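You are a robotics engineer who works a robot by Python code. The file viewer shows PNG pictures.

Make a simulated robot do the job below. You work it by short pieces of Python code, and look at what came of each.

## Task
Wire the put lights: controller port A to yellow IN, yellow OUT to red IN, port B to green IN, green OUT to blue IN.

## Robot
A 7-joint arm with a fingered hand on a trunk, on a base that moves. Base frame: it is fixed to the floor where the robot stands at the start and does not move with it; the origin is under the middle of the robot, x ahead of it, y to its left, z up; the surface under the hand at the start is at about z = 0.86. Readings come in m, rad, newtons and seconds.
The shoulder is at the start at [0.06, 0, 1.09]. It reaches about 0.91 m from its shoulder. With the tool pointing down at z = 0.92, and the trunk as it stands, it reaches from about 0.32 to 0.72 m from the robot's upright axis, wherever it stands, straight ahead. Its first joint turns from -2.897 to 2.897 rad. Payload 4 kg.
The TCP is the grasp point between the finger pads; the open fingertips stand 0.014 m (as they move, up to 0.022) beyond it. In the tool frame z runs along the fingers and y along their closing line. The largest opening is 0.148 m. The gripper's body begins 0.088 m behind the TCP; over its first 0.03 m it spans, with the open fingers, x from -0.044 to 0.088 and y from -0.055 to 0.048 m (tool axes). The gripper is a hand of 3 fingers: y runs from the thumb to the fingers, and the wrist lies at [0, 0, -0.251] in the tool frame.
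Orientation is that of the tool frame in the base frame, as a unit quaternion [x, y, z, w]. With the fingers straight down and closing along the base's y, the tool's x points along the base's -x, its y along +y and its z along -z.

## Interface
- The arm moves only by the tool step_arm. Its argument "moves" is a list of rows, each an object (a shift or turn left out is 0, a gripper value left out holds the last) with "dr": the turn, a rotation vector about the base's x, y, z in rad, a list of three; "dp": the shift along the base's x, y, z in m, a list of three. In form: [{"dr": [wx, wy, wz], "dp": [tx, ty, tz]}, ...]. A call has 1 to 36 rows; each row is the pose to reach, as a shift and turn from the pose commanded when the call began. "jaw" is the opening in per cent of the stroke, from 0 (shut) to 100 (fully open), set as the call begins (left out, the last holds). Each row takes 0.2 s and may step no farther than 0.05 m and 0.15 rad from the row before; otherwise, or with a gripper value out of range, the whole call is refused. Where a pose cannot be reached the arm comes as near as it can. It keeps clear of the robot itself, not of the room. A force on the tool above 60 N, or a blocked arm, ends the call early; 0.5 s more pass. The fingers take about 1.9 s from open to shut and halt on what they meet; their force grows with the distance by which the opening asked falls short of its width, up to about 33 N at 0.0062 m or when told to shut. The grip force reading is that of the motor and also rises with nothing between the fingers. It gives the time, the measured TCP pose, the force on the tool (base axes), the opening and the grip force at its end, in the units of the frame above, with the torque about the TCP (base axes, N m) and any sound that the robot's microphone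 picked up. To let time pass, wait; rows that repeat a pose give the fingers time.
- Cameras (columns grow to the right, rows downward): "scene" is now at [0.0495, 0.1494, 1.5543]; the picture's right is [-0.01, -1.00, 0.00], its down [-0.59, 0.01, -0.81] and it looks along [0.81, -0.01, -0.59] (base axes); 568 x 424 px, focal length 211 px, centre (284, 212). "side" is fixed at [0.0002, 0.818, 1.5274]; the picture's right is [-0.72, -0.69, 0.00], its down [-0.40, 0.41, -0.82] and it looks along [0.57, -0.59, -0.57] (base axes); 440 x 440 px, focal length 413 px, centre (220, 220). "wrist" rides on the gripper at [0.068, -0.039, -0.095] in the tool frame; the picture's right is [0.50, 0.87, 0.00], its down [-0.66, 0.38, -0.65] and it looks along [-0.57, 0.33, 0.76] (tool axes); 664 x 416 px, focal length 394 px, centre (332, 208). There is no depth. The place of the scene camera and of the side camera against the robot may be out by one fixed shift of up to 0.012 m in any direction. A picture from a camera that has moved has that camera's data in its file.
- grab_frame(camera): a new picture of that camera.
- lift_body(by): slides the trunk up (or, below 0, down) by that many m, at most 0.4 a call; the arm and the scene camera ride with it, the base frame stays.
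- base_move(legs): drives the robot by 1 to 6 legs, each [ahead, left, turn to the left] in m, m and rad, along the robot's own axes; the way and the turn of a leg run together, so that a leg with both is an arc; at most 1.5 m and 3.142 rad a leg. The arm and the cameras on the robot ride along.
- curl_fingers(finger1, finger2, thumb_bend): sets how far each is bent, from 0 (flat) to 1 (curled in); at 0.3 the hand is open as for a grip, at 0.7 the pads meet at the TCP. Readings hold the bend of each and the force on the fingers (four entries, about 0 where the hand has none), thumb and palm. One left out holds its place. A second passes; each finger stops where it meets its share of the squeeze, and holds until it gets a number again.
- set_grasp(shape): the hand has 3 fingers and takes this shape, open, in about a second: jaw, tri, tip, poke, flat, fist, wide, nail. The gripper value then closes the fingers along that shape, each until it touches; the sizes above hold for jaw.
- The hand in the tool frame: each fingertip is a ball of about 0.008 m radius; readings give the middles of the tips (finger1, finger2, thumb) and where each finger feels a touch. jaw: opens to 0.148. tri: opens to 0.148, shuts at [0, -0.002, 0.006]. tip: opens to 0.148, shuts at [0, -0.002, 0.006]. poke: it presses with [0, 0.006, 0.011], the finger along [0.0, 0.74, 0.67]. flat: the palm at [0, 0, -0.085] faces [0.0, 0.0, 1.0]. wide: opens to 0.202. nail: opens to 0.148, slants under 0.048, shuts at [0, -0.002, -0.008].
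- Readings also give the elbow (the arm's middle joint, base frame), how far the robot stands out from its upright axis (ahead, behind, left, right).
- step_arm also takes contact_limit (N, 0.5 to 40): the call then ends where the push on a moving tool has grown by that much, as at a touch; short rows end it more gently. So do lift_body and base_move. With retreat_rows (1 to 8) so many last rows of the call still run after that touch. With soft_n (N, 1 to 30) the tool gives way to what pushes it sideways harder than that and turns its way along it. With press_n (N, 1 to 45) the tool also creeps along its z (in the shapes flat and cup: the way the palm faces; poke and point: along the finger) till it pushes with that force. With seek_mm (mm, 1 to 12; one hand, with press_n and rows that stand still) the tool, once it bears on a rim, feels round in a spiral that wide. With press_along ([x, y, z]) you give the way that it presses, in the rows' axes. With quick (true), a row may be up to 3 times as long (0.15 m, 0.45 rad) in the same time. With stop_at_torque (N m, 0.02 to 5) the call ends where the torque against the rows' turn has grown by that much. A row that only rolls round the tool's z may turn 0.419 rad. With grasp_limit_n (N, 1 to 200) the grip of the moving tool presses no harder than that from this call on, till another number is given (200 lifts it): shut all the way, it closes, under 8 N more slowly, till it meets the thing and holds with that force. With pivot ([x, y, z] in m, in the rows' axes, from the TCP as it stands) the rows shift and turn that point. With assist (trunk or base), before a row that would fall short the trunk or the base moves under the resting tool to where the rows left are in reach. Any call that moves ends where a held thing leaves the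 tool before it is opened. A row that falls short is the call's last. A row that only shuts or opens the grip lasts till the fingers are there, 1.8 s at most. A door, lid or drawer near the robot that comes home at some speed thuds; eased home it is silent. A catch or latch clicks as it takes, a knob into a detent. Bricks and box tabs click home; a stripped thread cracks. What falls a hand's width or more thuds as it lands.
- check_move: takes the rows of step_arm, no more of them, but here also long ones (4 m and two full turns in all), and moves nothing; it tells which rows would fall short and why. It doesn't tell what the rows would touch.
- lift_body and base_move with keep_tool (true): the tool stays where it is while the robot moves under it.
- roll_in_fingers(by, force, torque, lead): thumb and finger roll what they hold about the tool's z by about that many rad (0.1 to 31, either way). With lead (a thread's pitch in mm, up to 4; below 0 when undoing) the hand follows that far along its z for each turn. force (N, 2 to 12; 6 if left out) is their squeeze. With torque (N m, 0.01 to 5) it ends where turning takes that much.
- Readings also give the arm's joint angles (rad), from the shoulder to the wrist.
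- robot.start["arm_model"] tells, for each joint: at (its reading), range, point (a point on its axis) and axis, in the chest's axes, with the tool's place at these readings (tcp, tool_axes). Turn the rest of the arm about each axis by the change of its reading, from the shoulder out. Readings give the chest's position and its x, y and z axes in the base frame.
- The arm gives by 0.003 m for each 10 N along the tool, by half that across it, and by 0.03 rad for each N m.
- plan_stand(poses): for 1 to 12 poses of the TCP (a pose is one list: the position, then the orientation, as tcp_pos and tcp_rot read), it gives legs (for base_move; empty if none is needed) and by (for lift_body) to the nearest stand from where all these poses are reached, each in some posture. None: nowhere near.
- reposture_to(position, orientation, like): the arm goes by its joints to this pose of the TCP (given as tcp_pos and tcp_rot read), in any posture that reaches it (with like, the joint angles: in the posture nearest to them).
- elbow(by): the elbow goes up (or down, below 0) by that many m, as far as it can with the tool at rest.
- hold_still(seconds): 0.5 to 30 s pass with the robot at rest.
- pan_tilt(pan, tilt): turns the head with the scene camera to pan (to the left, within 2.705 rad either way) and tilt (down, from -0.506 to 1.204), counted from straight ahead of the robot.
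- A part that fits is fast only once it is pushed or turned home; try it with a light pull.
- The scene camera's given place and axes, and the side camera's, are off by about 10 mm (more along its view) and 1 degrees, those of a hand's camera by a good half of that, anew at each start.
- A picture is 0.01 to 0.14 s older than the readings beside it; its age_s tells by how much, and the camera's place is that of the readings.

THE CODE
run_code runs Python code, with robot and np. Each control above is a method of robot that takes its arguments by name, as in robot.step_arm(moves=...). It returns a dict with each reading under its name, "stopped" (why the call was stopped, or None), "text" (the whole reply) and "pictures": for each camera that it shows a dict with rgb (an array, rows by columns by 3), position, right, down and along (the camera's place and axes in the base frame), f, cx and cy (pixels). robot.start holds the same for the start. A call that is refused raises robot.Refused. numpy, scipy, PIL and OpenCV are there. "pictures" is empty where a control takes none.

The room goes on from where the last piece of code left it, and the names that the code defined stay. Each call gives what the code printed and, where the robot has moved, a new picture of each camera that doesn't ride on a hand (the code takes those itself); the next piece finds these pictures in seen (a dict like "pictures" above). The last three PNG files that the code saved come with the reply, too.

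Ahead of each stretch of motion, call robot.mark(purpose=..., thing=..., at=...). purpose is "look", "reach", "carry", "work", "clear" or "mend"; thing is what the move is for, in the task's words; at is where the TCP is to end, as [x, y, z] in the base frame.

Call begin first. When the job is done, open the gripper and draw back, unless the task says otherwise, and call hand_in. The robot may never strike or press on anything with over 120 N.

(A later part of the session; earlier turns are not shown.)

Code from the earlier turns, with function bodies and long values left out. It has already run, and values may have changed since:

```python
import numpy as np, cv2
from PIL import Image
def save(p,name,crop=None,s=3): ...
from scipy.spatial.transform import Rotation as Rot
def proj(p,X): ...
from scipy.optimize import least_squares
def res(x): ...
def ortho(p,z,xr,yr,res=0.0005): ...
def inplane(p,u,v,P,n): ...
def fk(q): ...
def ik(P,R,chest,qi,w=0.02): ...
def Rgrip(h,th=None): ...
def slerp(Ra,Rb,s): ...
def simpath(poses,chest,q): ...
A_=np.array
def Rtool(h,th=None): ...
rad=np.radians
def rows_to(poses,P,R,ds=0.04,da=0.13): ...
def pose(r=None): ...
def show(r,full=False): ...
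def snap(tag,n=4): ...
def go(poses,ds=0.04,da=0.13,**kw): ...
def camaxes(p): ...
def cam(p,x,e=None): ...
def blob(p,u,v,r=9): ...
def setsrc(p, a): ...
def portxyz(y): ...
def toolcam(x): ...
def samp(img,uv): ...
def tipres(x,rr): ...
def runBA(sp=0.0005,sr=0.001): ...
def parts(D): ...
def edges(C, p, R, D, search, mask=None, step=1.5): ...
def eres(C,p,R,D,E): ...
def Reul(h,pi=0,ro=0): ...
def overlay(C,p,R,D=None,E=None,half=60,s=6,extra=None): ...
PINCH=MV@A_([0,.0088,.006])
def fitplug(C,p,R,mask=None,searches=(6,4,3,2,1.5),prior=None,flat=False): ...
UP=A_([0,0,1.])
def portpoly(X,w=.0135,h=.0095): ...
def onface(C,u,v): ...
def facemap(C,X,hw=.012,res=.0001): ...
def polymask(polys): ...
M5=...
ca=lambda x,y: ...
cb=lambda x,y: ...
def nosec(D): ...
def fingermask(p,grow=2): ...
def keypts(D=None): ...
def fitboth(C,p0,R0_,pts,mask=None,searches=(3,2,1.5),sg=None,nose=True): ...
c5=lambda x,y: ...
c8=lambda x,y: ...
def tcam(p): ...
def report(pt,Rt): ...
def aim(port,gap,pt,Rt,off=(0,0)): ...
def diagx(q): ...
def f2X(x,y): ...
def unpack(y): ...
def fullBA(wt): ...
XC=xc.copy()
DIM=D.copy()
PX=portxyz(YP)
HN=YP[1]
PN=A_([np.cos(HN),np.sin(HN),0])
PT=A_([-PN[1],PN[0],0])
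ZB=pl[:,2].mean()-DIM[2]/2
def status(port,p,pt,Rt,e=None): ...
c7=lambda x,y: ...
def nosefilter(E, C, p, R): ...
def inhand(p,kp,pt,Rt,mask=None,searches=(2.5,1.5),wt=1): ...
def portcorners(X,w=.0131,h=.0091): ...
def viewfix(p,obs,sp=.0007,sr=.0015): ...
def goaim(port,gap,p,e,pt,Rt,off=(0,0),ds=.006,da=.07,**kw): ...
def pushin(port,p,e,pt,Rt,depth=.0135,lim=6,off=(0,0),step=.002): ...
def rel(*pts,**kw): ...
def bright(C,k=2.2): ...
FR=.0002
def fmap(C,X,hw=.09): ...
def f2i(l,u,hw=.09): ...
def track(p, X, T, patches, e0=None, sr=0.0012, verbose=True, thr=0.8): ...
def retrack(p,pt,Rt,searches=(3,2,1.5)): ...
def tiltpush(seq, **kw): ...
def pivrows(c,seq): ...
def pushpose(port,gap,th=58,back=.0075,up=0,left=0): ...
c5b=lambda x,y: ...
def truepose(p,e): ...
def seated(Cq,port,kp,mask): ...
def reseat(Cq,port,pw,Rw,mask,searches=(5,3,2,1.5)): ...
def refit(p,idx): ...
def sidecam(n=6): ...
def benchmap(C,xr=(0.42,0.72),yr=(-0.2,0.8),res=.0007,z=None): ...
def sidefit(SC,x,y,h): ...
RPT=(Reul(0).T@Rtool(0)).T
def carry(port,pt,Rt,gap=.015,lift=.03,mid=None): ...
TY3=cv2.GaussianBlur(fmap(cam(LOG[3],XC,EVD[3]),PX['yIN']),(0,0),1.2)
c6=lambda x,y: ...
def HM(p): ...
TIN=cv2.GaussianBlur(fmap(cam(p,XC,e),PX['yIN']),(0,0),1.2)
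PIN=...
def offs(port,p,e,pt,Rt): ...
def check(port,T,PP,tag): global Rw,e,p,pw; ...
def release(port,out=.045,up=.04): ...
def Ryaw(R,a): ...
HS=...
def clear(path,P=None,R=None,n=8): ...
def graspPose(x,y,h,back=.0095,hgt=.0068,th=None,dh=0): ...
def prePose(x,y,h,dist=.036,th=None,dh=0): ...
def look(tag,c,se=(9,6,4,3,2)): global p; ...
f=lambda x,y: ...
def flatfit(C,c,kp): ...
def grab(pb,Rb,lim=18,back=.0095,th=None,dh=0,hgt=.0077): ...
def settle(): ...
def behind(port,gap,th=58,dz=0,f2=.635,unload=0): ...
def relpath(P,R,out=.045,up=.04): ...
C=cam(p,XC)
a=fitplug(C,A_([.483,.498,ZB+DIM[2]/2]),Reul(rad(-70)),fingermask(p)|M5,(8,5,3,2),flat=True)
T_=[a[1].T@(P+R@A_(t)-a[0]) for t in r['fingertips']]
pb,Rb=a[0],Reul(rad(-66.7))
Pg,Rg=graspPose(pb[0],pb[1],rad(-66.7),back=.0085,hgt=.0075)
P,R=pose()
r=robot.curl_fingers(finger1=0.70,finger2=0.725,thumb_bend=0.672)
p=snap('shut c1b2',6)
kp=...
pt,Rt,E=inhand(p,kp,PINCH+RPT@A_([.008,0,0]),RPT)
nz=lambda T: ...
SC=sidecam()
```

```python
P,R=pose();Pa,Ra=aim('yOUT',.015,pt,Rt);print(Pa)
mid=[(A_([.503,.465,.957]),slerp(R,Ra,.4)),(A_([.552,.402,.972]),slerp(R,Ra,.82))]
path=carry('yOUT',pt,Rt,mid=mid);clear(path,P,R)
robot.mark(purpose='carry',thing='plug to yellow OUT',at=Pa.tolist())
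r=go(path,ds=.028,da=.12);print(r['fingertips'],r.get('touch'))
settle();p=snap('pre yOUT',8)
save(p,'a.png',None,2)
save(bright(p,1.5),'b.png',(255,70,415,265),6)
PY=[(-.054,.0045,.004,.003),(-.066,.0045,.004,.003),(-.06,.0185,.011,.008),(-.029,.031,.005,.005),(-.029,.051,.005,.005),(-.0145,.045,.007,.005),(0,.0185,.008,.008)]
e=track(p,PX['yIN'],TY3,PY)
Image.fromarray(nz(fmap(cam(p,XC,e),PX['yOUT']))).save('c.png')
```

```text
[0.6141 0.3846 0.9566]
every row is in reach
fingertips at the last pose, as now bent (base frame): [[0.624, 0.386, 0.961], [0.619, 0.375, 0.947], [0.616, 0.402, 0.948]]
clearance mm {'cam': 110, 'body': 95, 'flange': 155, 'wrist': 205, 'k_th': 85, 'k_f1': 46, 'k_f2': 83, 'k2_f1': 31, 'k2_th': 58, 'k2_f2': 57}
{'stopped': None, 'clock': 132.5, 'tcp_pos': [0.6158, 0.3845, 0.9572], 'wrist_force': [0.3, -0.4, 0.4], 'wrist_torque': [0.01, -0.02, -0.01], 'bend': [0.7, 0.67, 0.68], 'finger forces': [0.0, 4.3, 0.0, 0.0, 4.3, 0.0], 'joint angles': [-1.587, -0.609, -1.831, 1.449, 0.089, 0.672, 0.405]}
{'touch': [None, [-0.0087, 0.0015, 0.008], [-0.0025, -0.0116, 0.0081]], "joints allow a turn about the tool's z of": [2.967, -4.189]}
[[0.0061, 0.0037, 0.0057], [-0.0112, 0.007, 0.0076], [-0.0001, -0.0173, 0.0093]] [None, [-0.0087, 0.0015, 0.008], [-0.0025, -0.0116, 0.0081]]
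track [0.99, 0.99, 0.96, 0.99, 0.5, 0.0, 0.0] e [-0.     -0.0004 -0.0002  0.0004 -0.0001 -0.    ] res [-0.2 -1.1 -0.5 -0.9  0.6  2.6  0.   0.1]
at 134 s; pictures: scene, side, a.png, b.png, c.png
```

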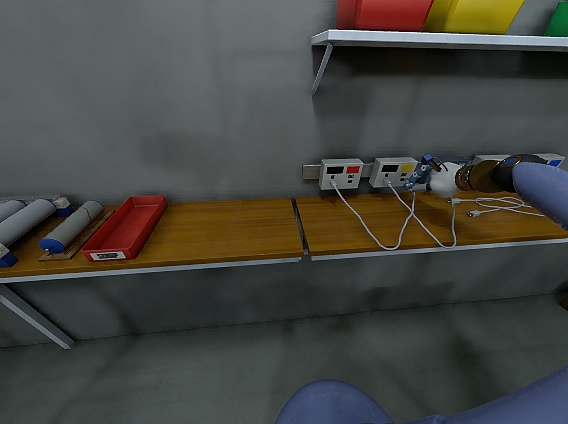

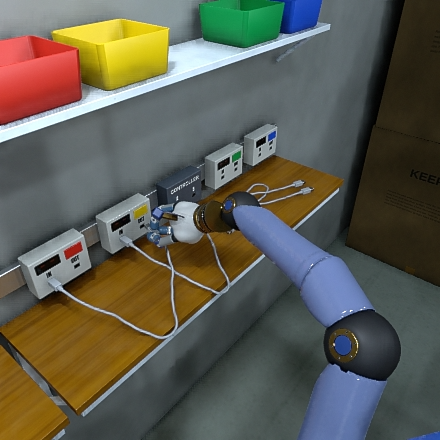

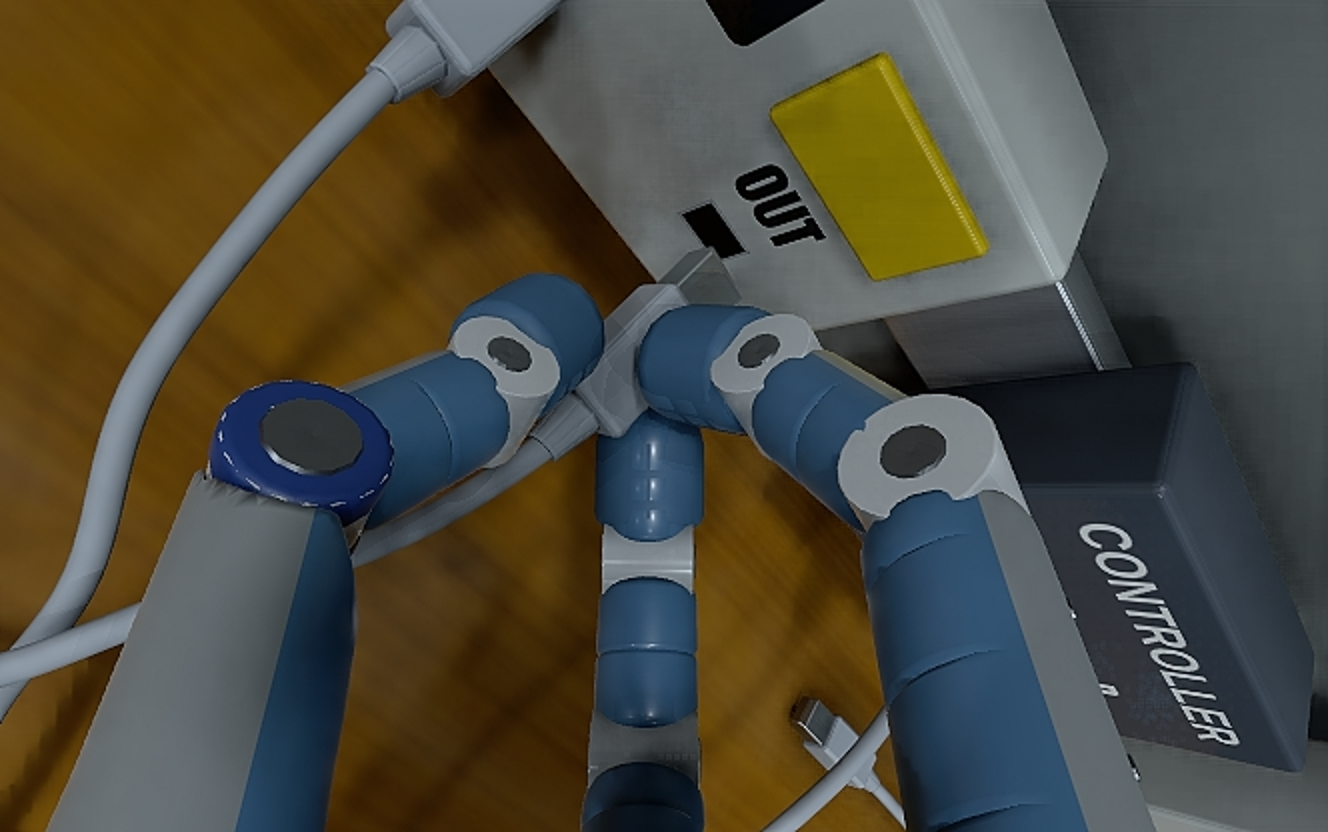

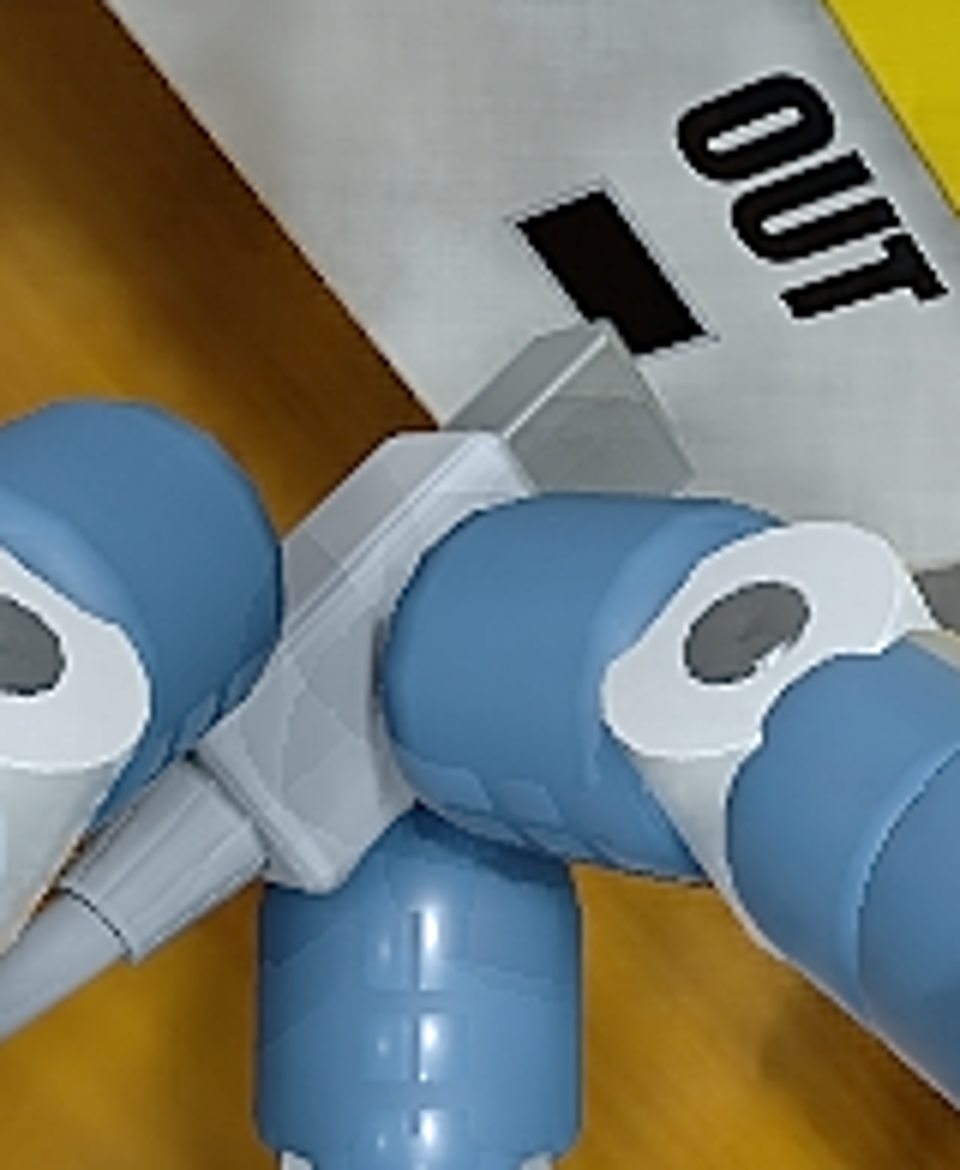

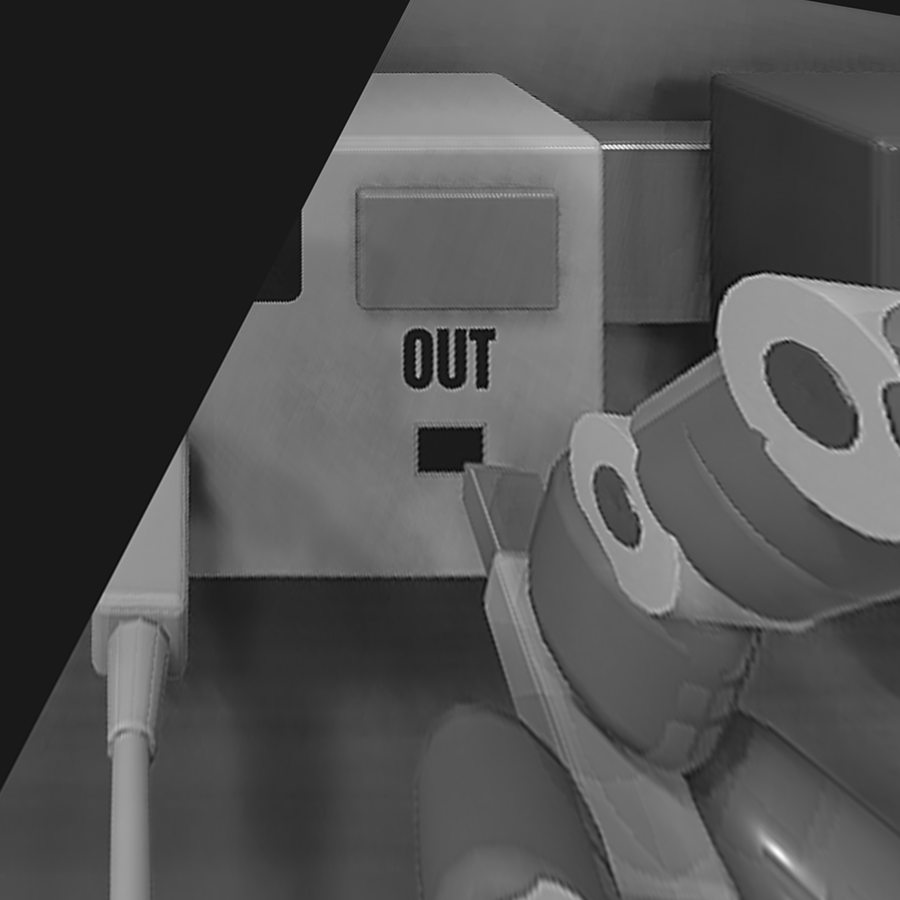

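```python
TOUT=cv2.GaussianBlur(fmap(cam(p,XC,e),PX['yOUT']),(0,0),1.2)
POUT=[(.006,.0045,.004,.003),(-.006,.0045,.004,.003),(.0062,.0185,.0045,.008),(-.006,.0185,.0045,.008),(.031,.031,.005,.005),(.0175,.029,.004,.003)]
kp={k:c6(*v) for k,v in dict(ntl=(605,328),nbl=(540,342),ntr=(694,470),ftl=(493,441),fbl=(396,438),rtl=(207,745),rtr=(328,878),boot=(97,925)).items()}
pt,Rt,E=inhand(p,kp,pt,Rt)
o=offs('yOUT',p,e,pt,Rt)
Image.fromarray(overlay(bright(tcam(p),1.5),pt,Rt,E=E,half=70)).save('a.png')
Pa,Ra=aim('yOUT',-.006,pt,Rt)
for k,(c_,rr) in HS.items():
    d=Pa+Ra@A_(c_)-PX['yOUT'];print('  ',k,np.round(A_([d@PN,d@PT,d@UP])*1e3),rr)
```

```text
corner res [[0.6, 0.5], [-0.0, -1.0], [0.3, -0.2], [0.2, -1.4], [0.4, -0.7], [-2.2, -2.6], [0.2, 3.2], [0.1, 0.2]]
plug in V [-0.0011  0.0024  0.0152] yaw,pitch,roll deg [ -2.5839 -14.5667  -6.251 ] nose V [-0.0001 -0.0156  0.0322]
  tip in plug frame [ 0.0004 -0.0029  0.0132]
  tip in plug frame [-0.0074 -0.0134  0.0013]
  tip in plug frame [-0.0093  0.0133  0.0015]
  touch [-0.0078 -0.0073  0.0013]
  touch [-0.0093  0.0071  0.0021]
nose-port mm (in, left, up) [-14.98  -1.41   9.2 ] yaw,pitch,roll [ -3.1 -14.2   2.7]
   cam [-71.  54. 124.] 0.018
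   body [-103.  -16.   91.] 0.048
   flange [-137.  -22.  127.] 0.033
   wrist [-200.  -32.  192.] 0.045
   k_th [-75.  37.  29.] 0.013
   k_f1 [-19. -10.  75.] 0.013
   k_f2 [-71. -49.  19.] 0.013
   k2_f1 [-11.  -6.  44.] 0.011
   k2_th [-49.  25.  13.] 0.011
   k2_f2 [-46. -33.   6.] 0.011
at 134 s; pictures: a.png
```

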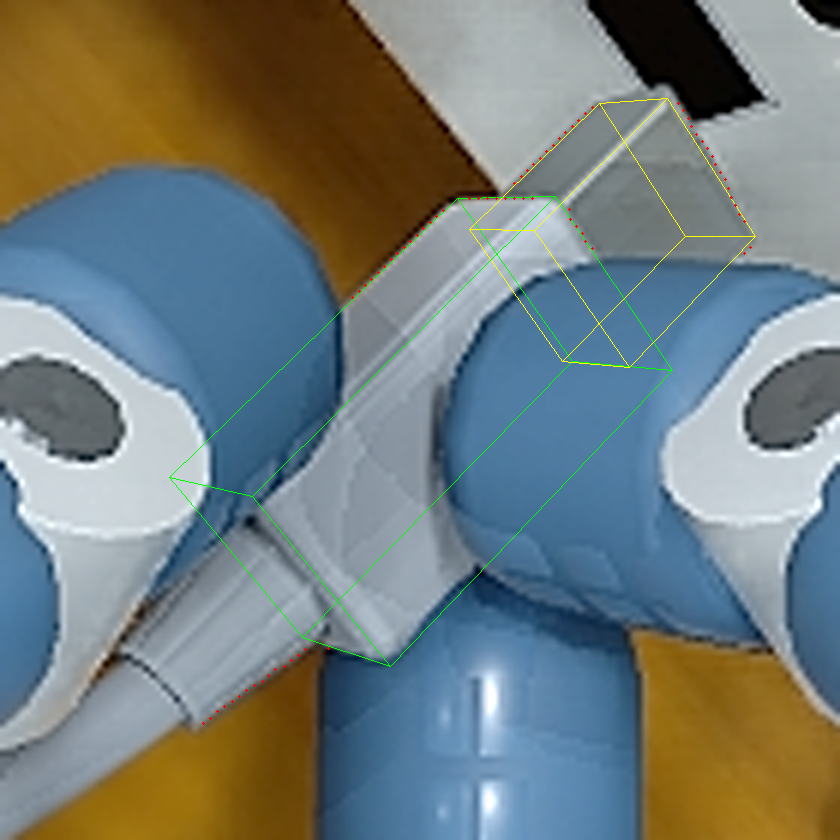

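```python
PITCH=0
def aim(port,gap,pt,Rt,off=(0,0)):
    Rw=Reul(HN)@Rot.from_euler('y',PITCH,degrees=True).as_matrix()@Rt.T;nose=pt+Rt@keypts()['nose']
    return PX[port]-PN*gap+PT*off[0]+UP*off[1]-Rw@nose,Rw
def knuckle(port,P,R):
    d=P+R@A_(HS['k2_f1'][0])-PX[port];return round(-(d@PN)*1e3-11-3,1)
PITCH=-7
print('button clearance at in=+4',knuckle('yOUT',*aim('yOUT',-.004,pt,Rt)))
robot.mark(purpose='carry',thing='plug to yellow OUT',at=aim('yOUT',.004,pt,Rt)[0].tolist())
r=goaim('yOUT',.004,p,e,pt,Rt,off=(.0003,-.0001),ds=.005,da=.05);print(r['fingertips'],r.get('touch'))
settle();p=snap('near yOUT',8);e=track(p,PX['yOUT'],TOUT,POUT)
save(bright(p,1.5),'b.png',(255,70,415,265),6)
o=offs('yOUT',p,e,pt,Rt)
pt2,Rt2,E=inhand(p,kp,pt,Rt);o=offs('yOUT',p,e,pt2,Rt2)
Image.fromarray(overlay(bright(tcam(p),1.5),pt2,Rt2,E=E,half=70)).save('a.png')
```

```text
button clearance at in=+4 4.5
{'stopped': None, 'clock': 134.7, 'tcp_pos': [0.6258, 0.386, 0.9514], 'wrist_force': [-0.5, -0.4, 0.4], 'wrist_torque': [0.0, -0.03, -0.03], 'bend': [0.7, 0.67, 0.68], 'finger forces': [0.0, 4.2, 0.0, 0.1, 4.3, 0.1], 'joint angles': [-1.77, -0.614, -1.967, 1.272, -0.019, 0.857, 0.471]}
{'touch': [None, [-0.0098, 0.0016, 0.0076], [-0.0033, -0.0115, 0.0091]], "joints allow a turn about the tool's z of": [2.793, -4.014]}
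[[0.0061, 0.0037, 0.0057], [-0.0112, 0.007, 0.0076], [-0.0001, -0.0173, 0.0093]] [None, [-0.0098, 0.0016, 0.0076], [-0.0033, -0.0115, 0.0091]]
track [0.99, 0.99, 0.99, 0.99, 1.0, 0.96] e [ 0.0008 -0.0013 -0.0006 -0.0003 -0.0001  0.0002] res [ 0.3  0.   0.4 -0.4 -0.4  0.3 -0.4  0.2 -1.5  1.1  2.  -1.4]
nose-port mm (in, left, up) [-5.01 -0.27 -1.52] yaw,pitch,roll [ 0.1 -7.   0.2]
corner res [[0.2, 0.8], [0.1, -0.1], [0.4, 0.1], [-0.3, -1.6], [0.7, 0.1], [-2.6, -3.8], [0.2, 2.1], [0.3, -0.9]]
plug in V [-0.0006  0.0027  0.0162] yaw,pitch,roll deg [ -3.1096 -14.5755  -8.4602] nose V [ 0.0008 -0.0153  0.0332]
  tip in plug frame [-0.     -0.003   0.0141]
  tip in plug frame [-0.0078 -0.0131  0.0018]
  tip in plug frame [-0.0099  0.0136  0.0031]
  touch [-0.0092 -0.0077  0.0016]
  touch [-0.0096  0.007   0.0022]
nose-port mm (in, left, up) [-4.4  -0.92 -2.5 ] yaw,pitch,roll [-0.4 -6.9 -2.1]
at 135 s; pictures: scene, side, b.png, a.png
```

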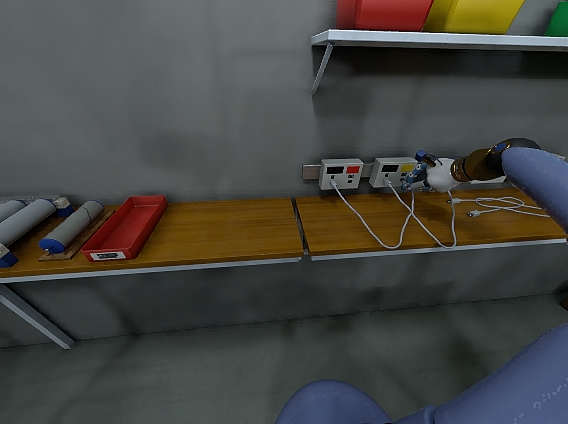

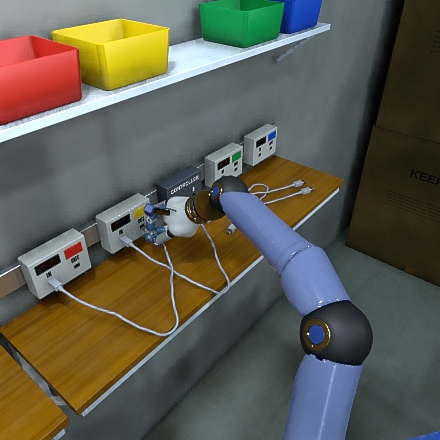

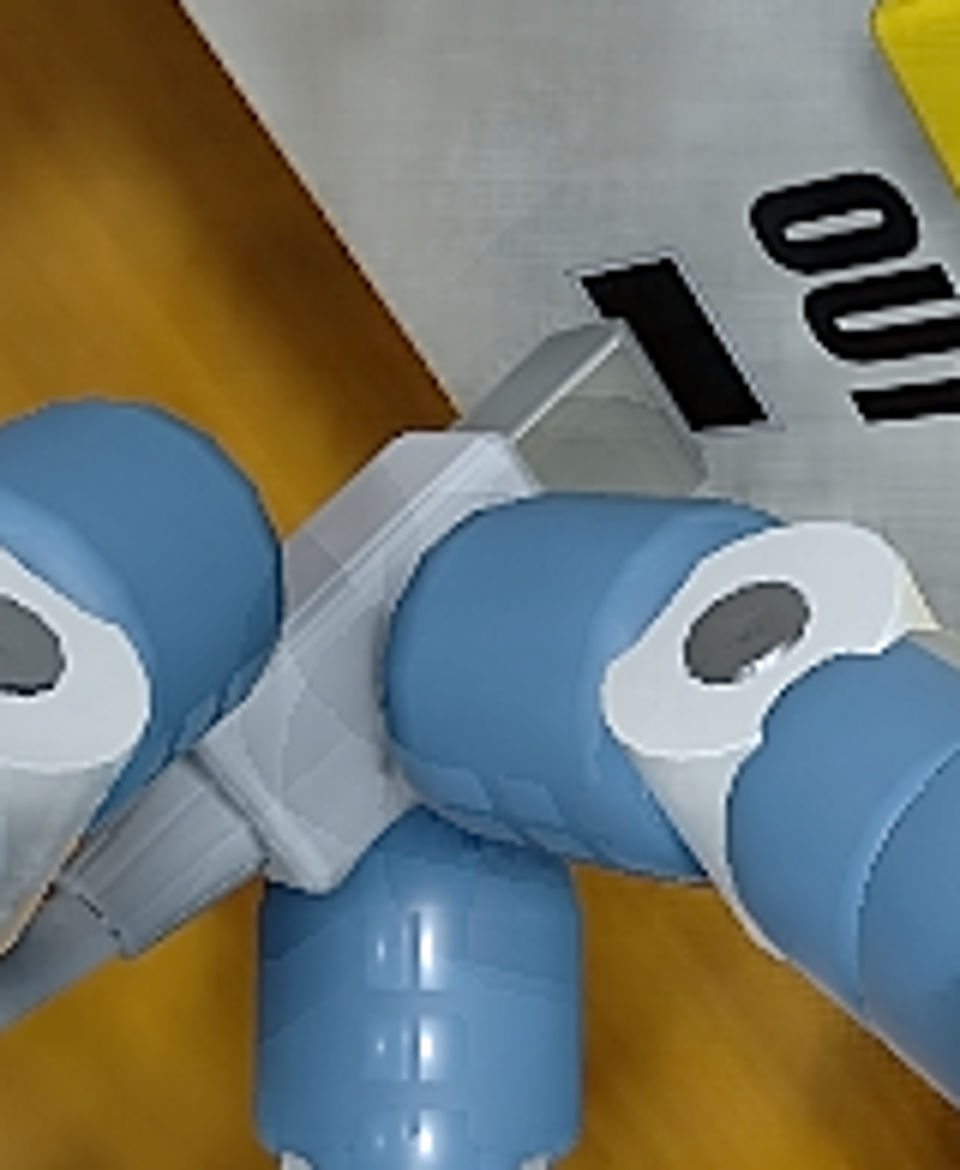

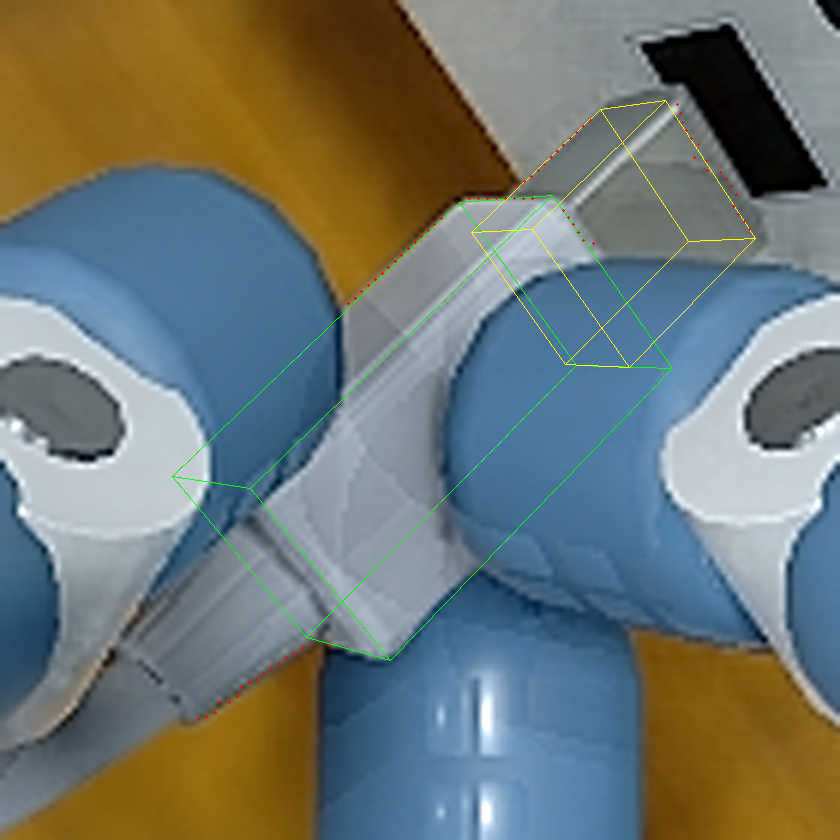

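```python
kp={k:c6(*v) for k,v in dict(ntl=(620,329),nbl=(553,340),ntr=(708,472),ftl=(501,441),fbl=(403,437),rtl=(197,738),rtr=(328,886),boot=(92,920)).items()}
pt2,Rt2,E=inhand(p,kp,pt,Rt);o=offs('yOUT',p,e,pt2,Rt2)
Image.fromarray(overlay(bright(tcam(p),1.5),pt2,Rt2,E=E,half=70)).save('a.png')
P,R=truepose(p,e);C=cam(p,XC,e);ray=P+R@(pt2+Rt2@keypts()['nose'])-C['position'];ray/=np.linalg.norm(ray);print('ray',ray@PN,ray@PT,ray@UP, 'knuckle',knuckle('yOUT',P,R))
```

```text
corner res [[0.1, 0.2], [0.3, -1.0], [0.2, -0.3], [-0.0, -1.5], [1.0, -0.9], [-1.1, -1.9], [-0.2, 1.7], [0.4, 0.2]]
plug in V [-0.0013  0.0019  0.0148] yaw,pitch,roll deg [ -2.8243 -16.4702  -7.0623] nose V [-0.0002 -0.0167  0.0312]
  tip in plug frame [ 0.0008 -0.0032  0.0125]
  tip in plug frame [-0.0074 -0.0136  0.0007]
  tip in plug frame [-0.0094  0.0131  0.0014]
  touch [-0.0087 -0.0082  0.0004]
  touch [-0.0091  0.0065  0.0007]
nose-port mm (in, left, up) [-5.15 -0.32 -0.08] yaw,pitch,roll [-0.4 -8.9 -0.7]
ray 0.5654561526612595 -0.35784465101662655 -0.7431060120577112 knuckle 13.5
at 135 s; pictures: a.png
```

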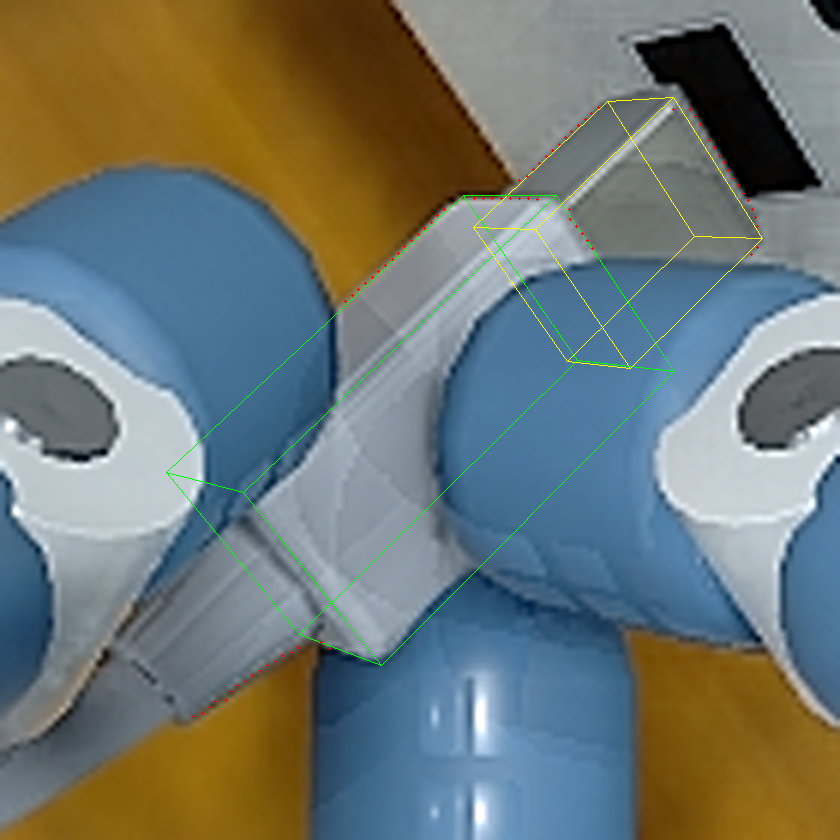

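```python
pt,Rt=pt2,Rt2
robot.mark(purpose='work',thing='plug into yellow OUT',at=(pose()[0]+PN*.008).tolist())
r=rel((1.5,.6,.3),(3,.6,.4),(4.5,.6,.6),(6.3,.6,.85),(8.3,.6,1.1),contact_limit=2.8);print(r['fingertips'],r.get('touch'),r.get('heard'))
settle();p=snap('in yOUT',6);e=track(p,PX['yOUT'],TOUT,POUT)
save(bright(p,1.5),'b.png',(255,70,415,265),6)
o=offs('yOUT',p,e,pt,Rt);print('knuckle',knuckle('yOUT',*truepose(p,e)))
```

```text
{'stopped': "stopped in row 5: the force on the tool changed by as much as was asked; the commanded pose now lies on the row's line, as far along as the tool got", 'clock': 137.2, 'tcp_pos': [0.6324, 0.3879, 0.9517], 'wrist_force': [-0.7, -0.6, 0.3], 'wrist_torque': [0.01, -0.01, -0.01], 'bend': [0.7, 0.67, 0.68], 'finger forces': [0.0, 4.2, 0.1, 0.0, 4.2, 0.1], 'joint angles': [-1.798, -0.621, -1.979, 1.25, -0.031, 0.86, 0.485]}
{'touch': [None, [-0.0086, 0.0016, 0.0081], [-0.0029, -0.0126, 0.0089]], "joints allow a turn about the tool's z of": [2.793, -4.014], 'stopped in row 5': "the force on the tool changed by as much as was asked; the commanded pose now lies on the row's line, as far along as the tool got"}
[[0.0061, 0.0037, 0.0057], [-0.0116, 0.0068, 0.0071], [-0.0001, -0.0173, 0.0093]] [None, [-0.0086, 0.0016, 0.0081], [-0.0029, -0.0126, 0.0089]] None
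track [0.82, 0.88, 0.98, 0.95, 1.0, 0.95] e [ 0.0002 -0.0014  0.0005 -0.0007  0.0001  0.0001] res [-0.1  0.6  2.5  2.2 -1.  -0.5 -1.2 -0.7 -1.3  1.2  3.5 -3. ]
nose-port mm (in, left, up) [0.99 1.02 1.24] yaw,pitch,roll [-0.3 -8.7 -0.8]
knuckle 7.3
at 137 s; pictures: scene, side, b.png
```

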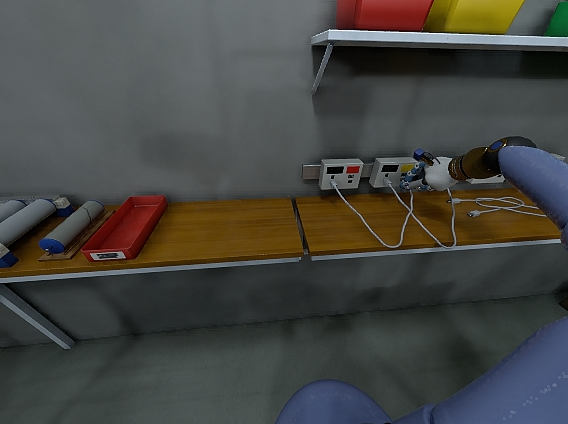

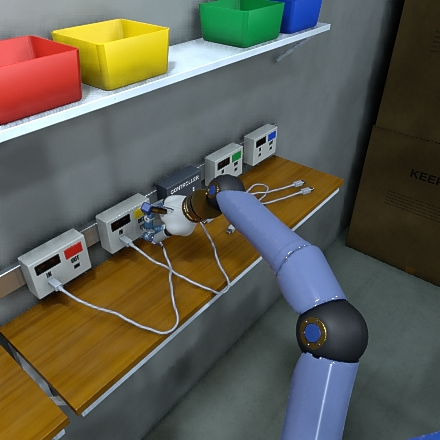

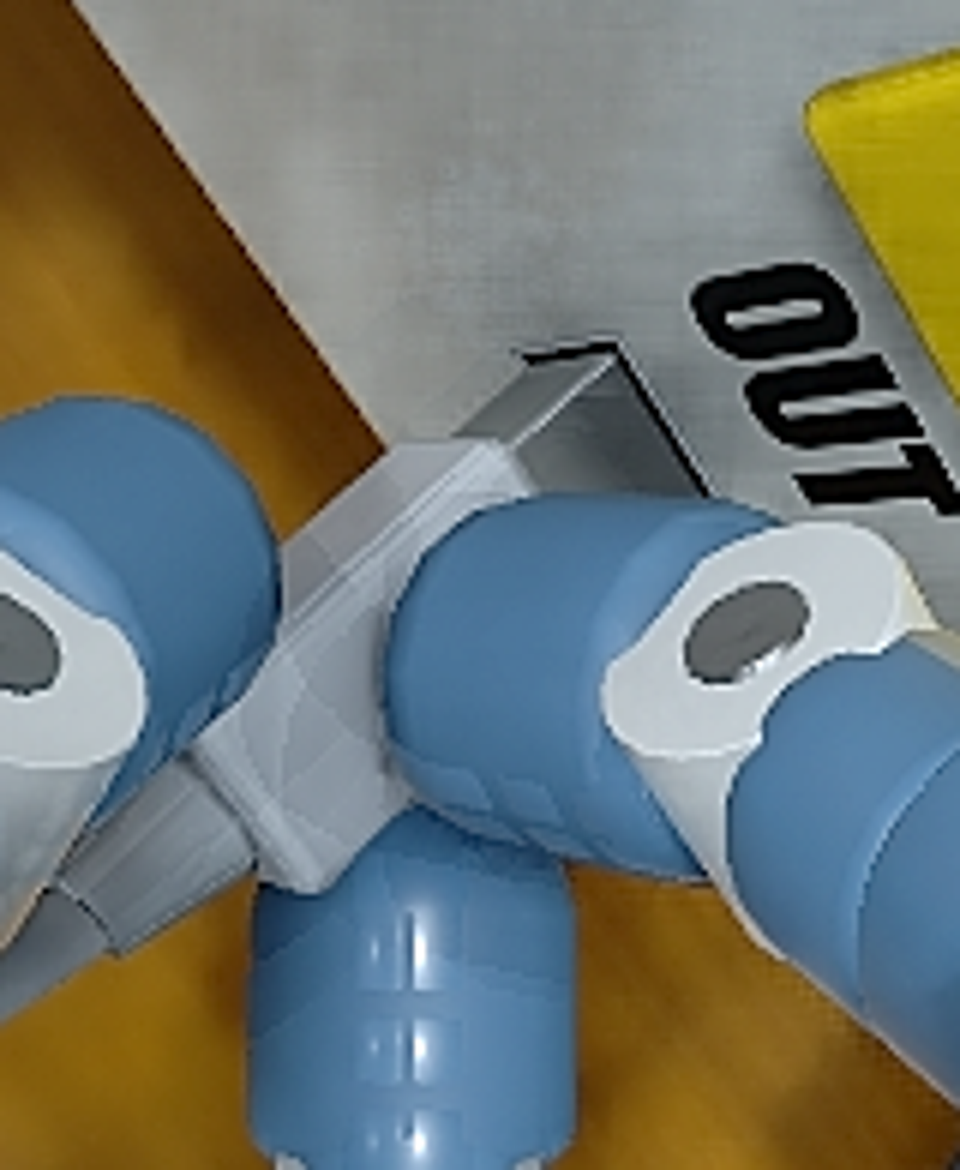

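```python
r=tiltpush([(1.2,-.5,.6,0),(2.4,-.7,1.8,1.5),(3.4,-.7,3.0,3.5),(4.6,-.7,4.0,5.5),(6,-.7,4.2,7.5),(7.5,-.7,4.2,8)],contact_limit=4.5);print(r['fingertips'],r.get('touch'),r.get('heard'))
settle();p=snap('in yOUT2',6);e=track(p,PX['yOUT'],TOUT,POUT)
save(bright(p,1.5),'b.png',(255,70,415,265),6)
print('knuckle',knuckle('yOUT',*truepose(p,e)))
pw,Rw=PX['yOUT']-PN*(.006+DIM[0]/2),Reul(HN);check('yOUT',TOUT,POUT,'in yOUT3')
```

```text
{'stopped': None, 'clock': 138.7, 'tcp_pos': [0.6379, 0.3871, 0.9576], 'wrist_force': [-4.6, 0.0, 1.1], 'wrist_torque': [-0.02, 0.01, 0.0], 'bend': [0.7, 0.67, 0.69], 'finger forces': [0.0, 3.1, 0.0, 0.0, 3.4, 0.1], 'joint angles': [-1.689, -0.651, -1.871, 1.367, 0.024, 0.684, 0.393]}
{'touch': [None, [-0.0099, 0.0009, 0.0102], [-0.0019, -0.0117, 0.0086]], "joints allow a turn about the tool's z of": [2.967, -4.014]}
[[0.0061, 0.0037, 0.0057], [-0.0109, 0.0052, 0.0077], [-0.0001, -0.0154, 0.0092]] [None, [-0.0099, 0.0009, 0.0102], [-0.0019, -0.0117, 0.0086]] None
track [0.87, 0.44, 0.98, 0.5, 1.0, 0.96] e [ 0.0001 -0.0016  0.0005 -0.0002  0.0002  0.0001] res [-0.1  0.9 -0.7 -0.3 -0.9  1.2  2.9 -2. ]
knuckle 6.8
track [0.87, 0.44, 0.98, 0.5, 1.0, 0.96] e [ 0.0001 -0.0016  0.0005 -0.0002  0.0002  0.0001] res [-0.1  0.9 -0.7 -0.3 -0.9  1.2  2.8 -2. ]
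nose in,left,up [ 4.  -1.6  0.7] body gap 7.1 [-1.9695  0.0435  4.4477] 0.3015894870015381
plug in V [-0.0008  0.0073  0.0135] yaw,pitch,roll deg [-6.1006 -0.0473 -1.5536] nose V [ 0.0019 -0.0058  0.0344]
  tip in plug frame [ 0.0011 -0.0013  0.0164]
  tip in plug frame [-0.0035 -0.0113  0.0032]
  tip in plug frame [-0.0052  0.012   0.0022]
  touch [-0.0025 -0.0068  0.0009]
  touch [-0.0051  0.0078  0.0027]
at 139 s; pictures: scene, side, b.png, a.png
```

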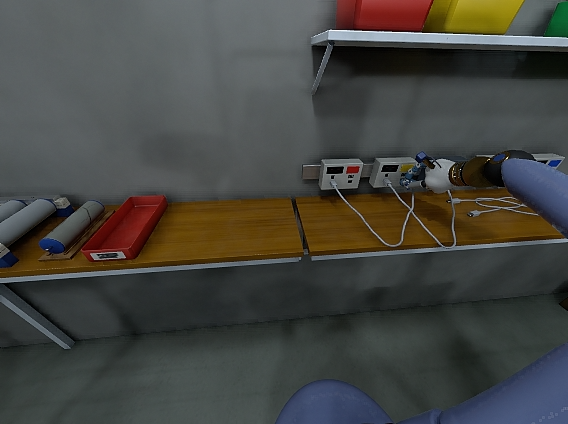

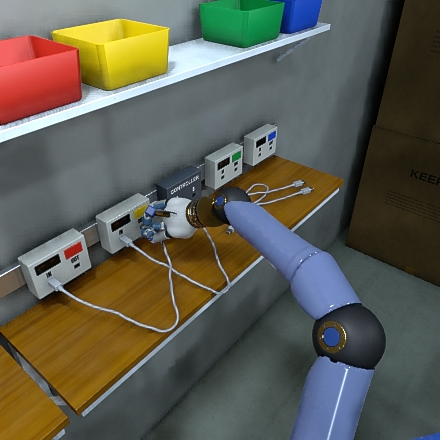

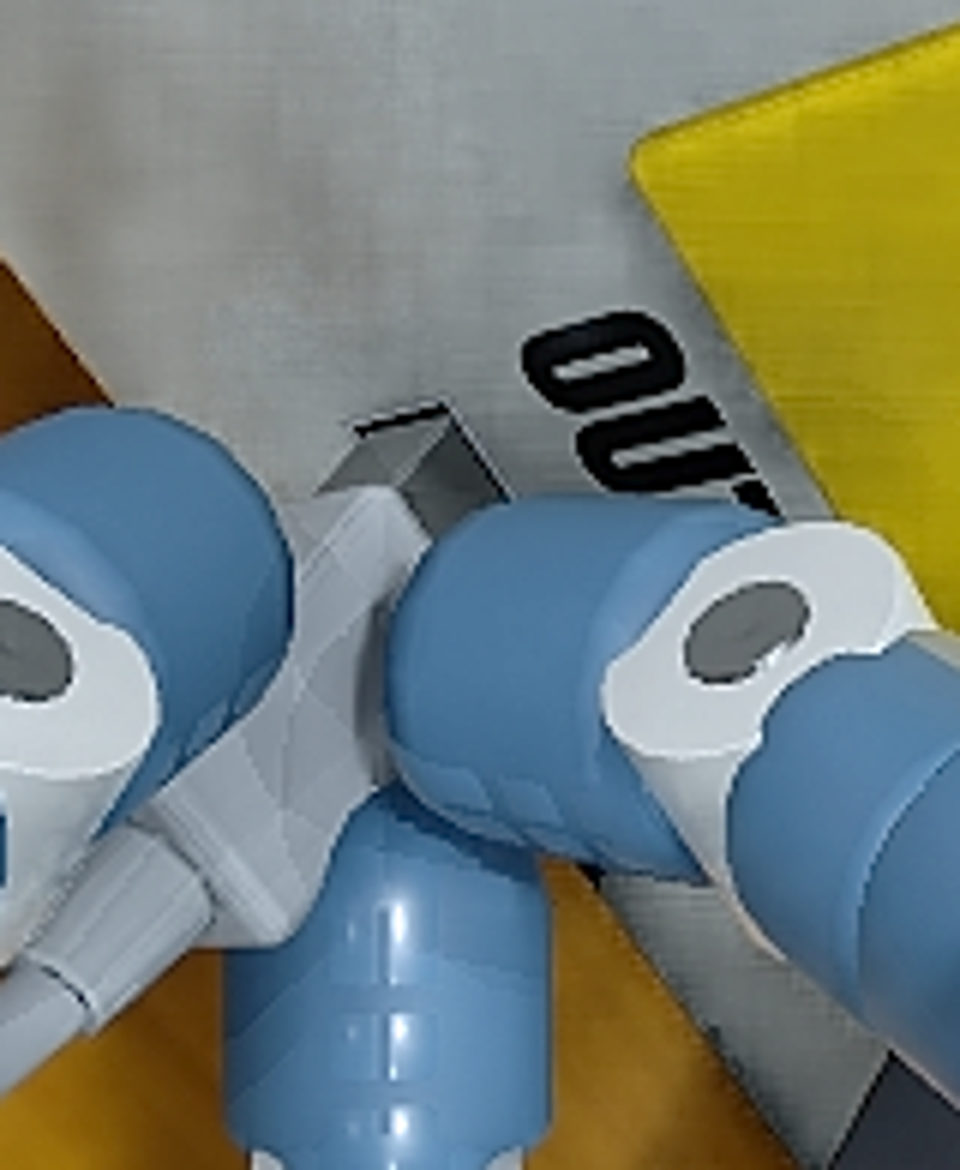

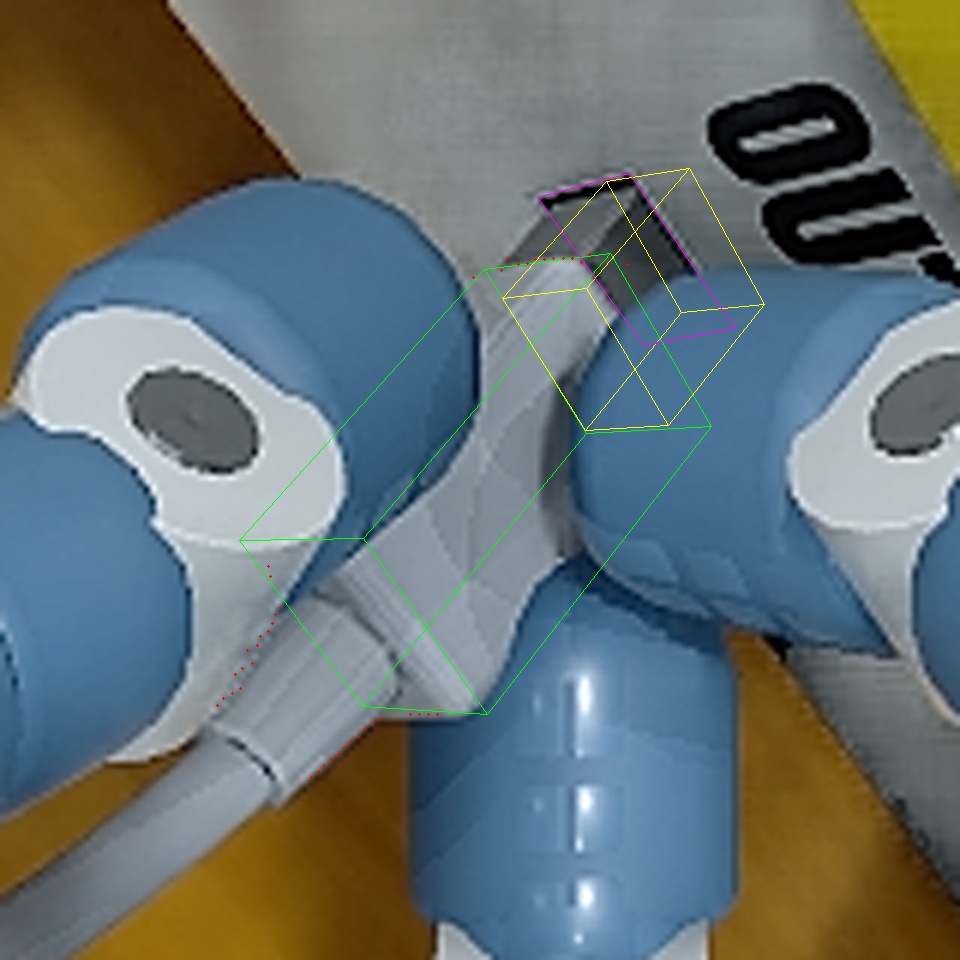

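```python
def socketfit(port,p,e,kp,gap=.008,se=(2,1.5)):
    Cq=cam(p,XC,e);K=keypts();Xk=A_([K[k] for k in kp]);U=A_(list(kp.values()))
    p0,R0=PX[port]-PN*(gap+DIM[0]/2),Reul(HN)
    F=lambda y:(p0+R0@y[:3],R0@Rot.from_rotvec(y[3:]).as_matrix())
    def pri(y):
        a,b=F(y);d=a+b@K['nose']-PX[port]
        return np.r_[d@PT/.0005,d@UP/.0005,y[3:]/.1,(proj(Cq,a+Xk@b.T)-U).ravel()/1.5]
    x=least_squares(pri,np.zeros(6),x_scale=[.001]*3+[.05]*3).x
    for s_ in se:
        E=edges(Cq,*F(x),DIM,s_,HM(p));E=E[E[:,0]!=1]
        x=least_squares(lambda y:np.r_[eres(Cq,*F(y),DIM,E),pri(y)],x,loss='soft_l1',f_scale=.6,x_scale=[.001]*3+[.05]*3).x
    pw,Rw=F(x);d=pw+Rw@K['nose']-PX[port];print(np.round(pri(x)[5:]*1.5,1))
    print('nose in,left,up',np.round(A_([d@PN,d@PT,d@UP])*1e3,1),'ypr',np.degrees(Rot.from_matrix(Reul(HN).T@Rw).as_euler('ZYX')))
    P,R=truepose(p,e);report(R.T@(pw-P),R.T@Rw)
    Image.fromarray(overlay(bright(Cq,1.4),pw,Rw,E=E,half=80,s=6,extra=[portcorners(PX[port])])).save('a.png');return pw,Rw
kp={k:c6(*v) for k,v in dict(ftl=(393,490),rtl=(158,800),rtr=(288,938),boot=(60,998)).items()}
pw,Rw=socketfit('yOUT',p,e,kp)
```

```text
[-0.6 -0.9 -1.1 -4.3 -0.4  1.2 -0.7 -0.5]
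nose in,left,up [ 2.6 -0.5 -0.1] ypr [-0.8995  1.0906  1.282 ]
plug in V [-0.0015  0.0084  0.0126] yaw,pitch,roll deg [-5.146   1.106  -4.7211] nose V [ 0.0008 -0.0043  0.0338]
  tip in plug frame [ 0.0022 -0.0028  0.0167]
  tip in plug frame [-0.0024 -0.012   0.0029]
  tip in plug frame [-0.0037  0.0113  0.0032]
  touch [-0.0013 -0.0074  0.0009]
  touch [-0.0037  0.0072  0.0034]
at 139 s; pictures: a.png
```

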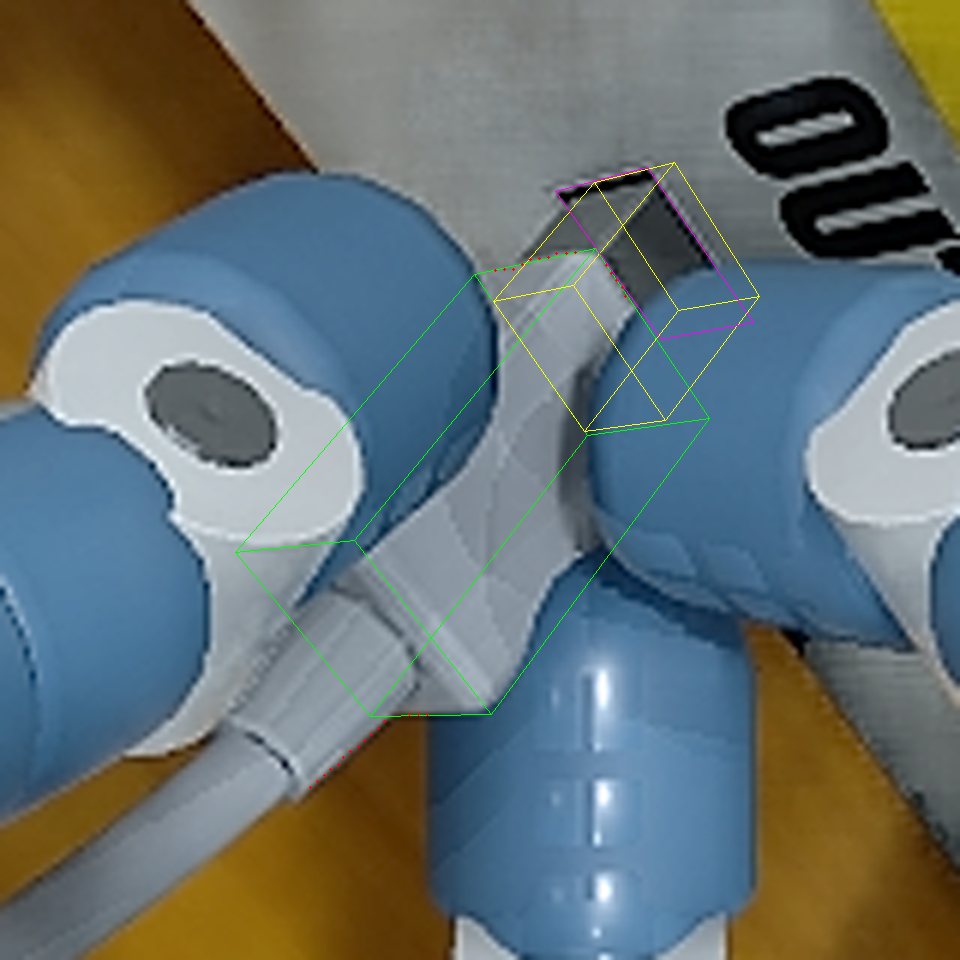

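```python
r=tiltpush([(-1,.3,0,2),(-1.5,.5,0,4)],grasp_limit_n=24)
r=robot.curl_fingers(finger2=0.742);show(r);print(r['fingertips'],r.get('touch'))
settle();p=snap('firm yOUT',6);e=track(p,PX['yOUT'],TOUT,POUT)
save(bright(p,1.5),'b.png',(255,70,415,265),6)
print('knuckle',knuckle('yOUT',*truepose(p,e)))
```

```text
{'stopped': None, 'clock': 139.7, 'tcp_pos': [0.6369, 0.3864, 0.9574], 'wrist_force': [-2.5, -0.3, -0.2], 'wrist_torque': [-0.03, 0.02, -0.05], 'bend': [0.7, 0.67, 0.69], 'finger forces': [0.1, 3.6, 0.0, 0.0, 3.0, 0.0], 'joint angles': [-1.621, -0.684, -1.799, 1.442, 0.051, 0.595, 0.332]}
{'touch': [None, [-0.011, 0.0005, 0.0103], [-0.0019, -0.0118, 0.0083]], "joints allow a turn about the tool's z of": [3.142, -4.014]}
{'stopped': None, 'clock': 140.6, 'tcp_pos': [0.637, 0.3859, 0.9572], 'wrist_force': [0.3, -1.7, -0.3], 'wrist_torque': [-0.01, 0.06, -0.06], 'bend': [0.7, 0.69, 0.68], 'finger forces': [0.0, 7.3, 0.0, 0.0, 5.5, 0.1], 'joint angles': [-1.621, -0.684, -1.801, 1.44, 0.051, 0.595, 0.333]}
{'mean force': [-0.28, -0.96, -0.98], 'touch': [None, [-0.0079, 0.002, 0.013], [-0.0022, -0.013, 0.0081]]}
[[0.0061, 0.0037, 0.0057], [-0.0078, 0.0074, 0.0054], [-0.0001, -0.0168, 0.0097]] [None, [-0.0079, 0.002, 0.013], [-0.0022, -0.013, 0.0081]]
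track [0.89, 0.38, 0.97, 0.5, 1.0, 0.95] e [ 0.0001  0.0004 -0.0001 -0.      0.0001  0.    ] res [-0.1  0.6 -0.1 -0.7  0.   0.1  0.2 -0. ]
knuckle 10.0
at 141 s; pictures: scene, side, b.png
```

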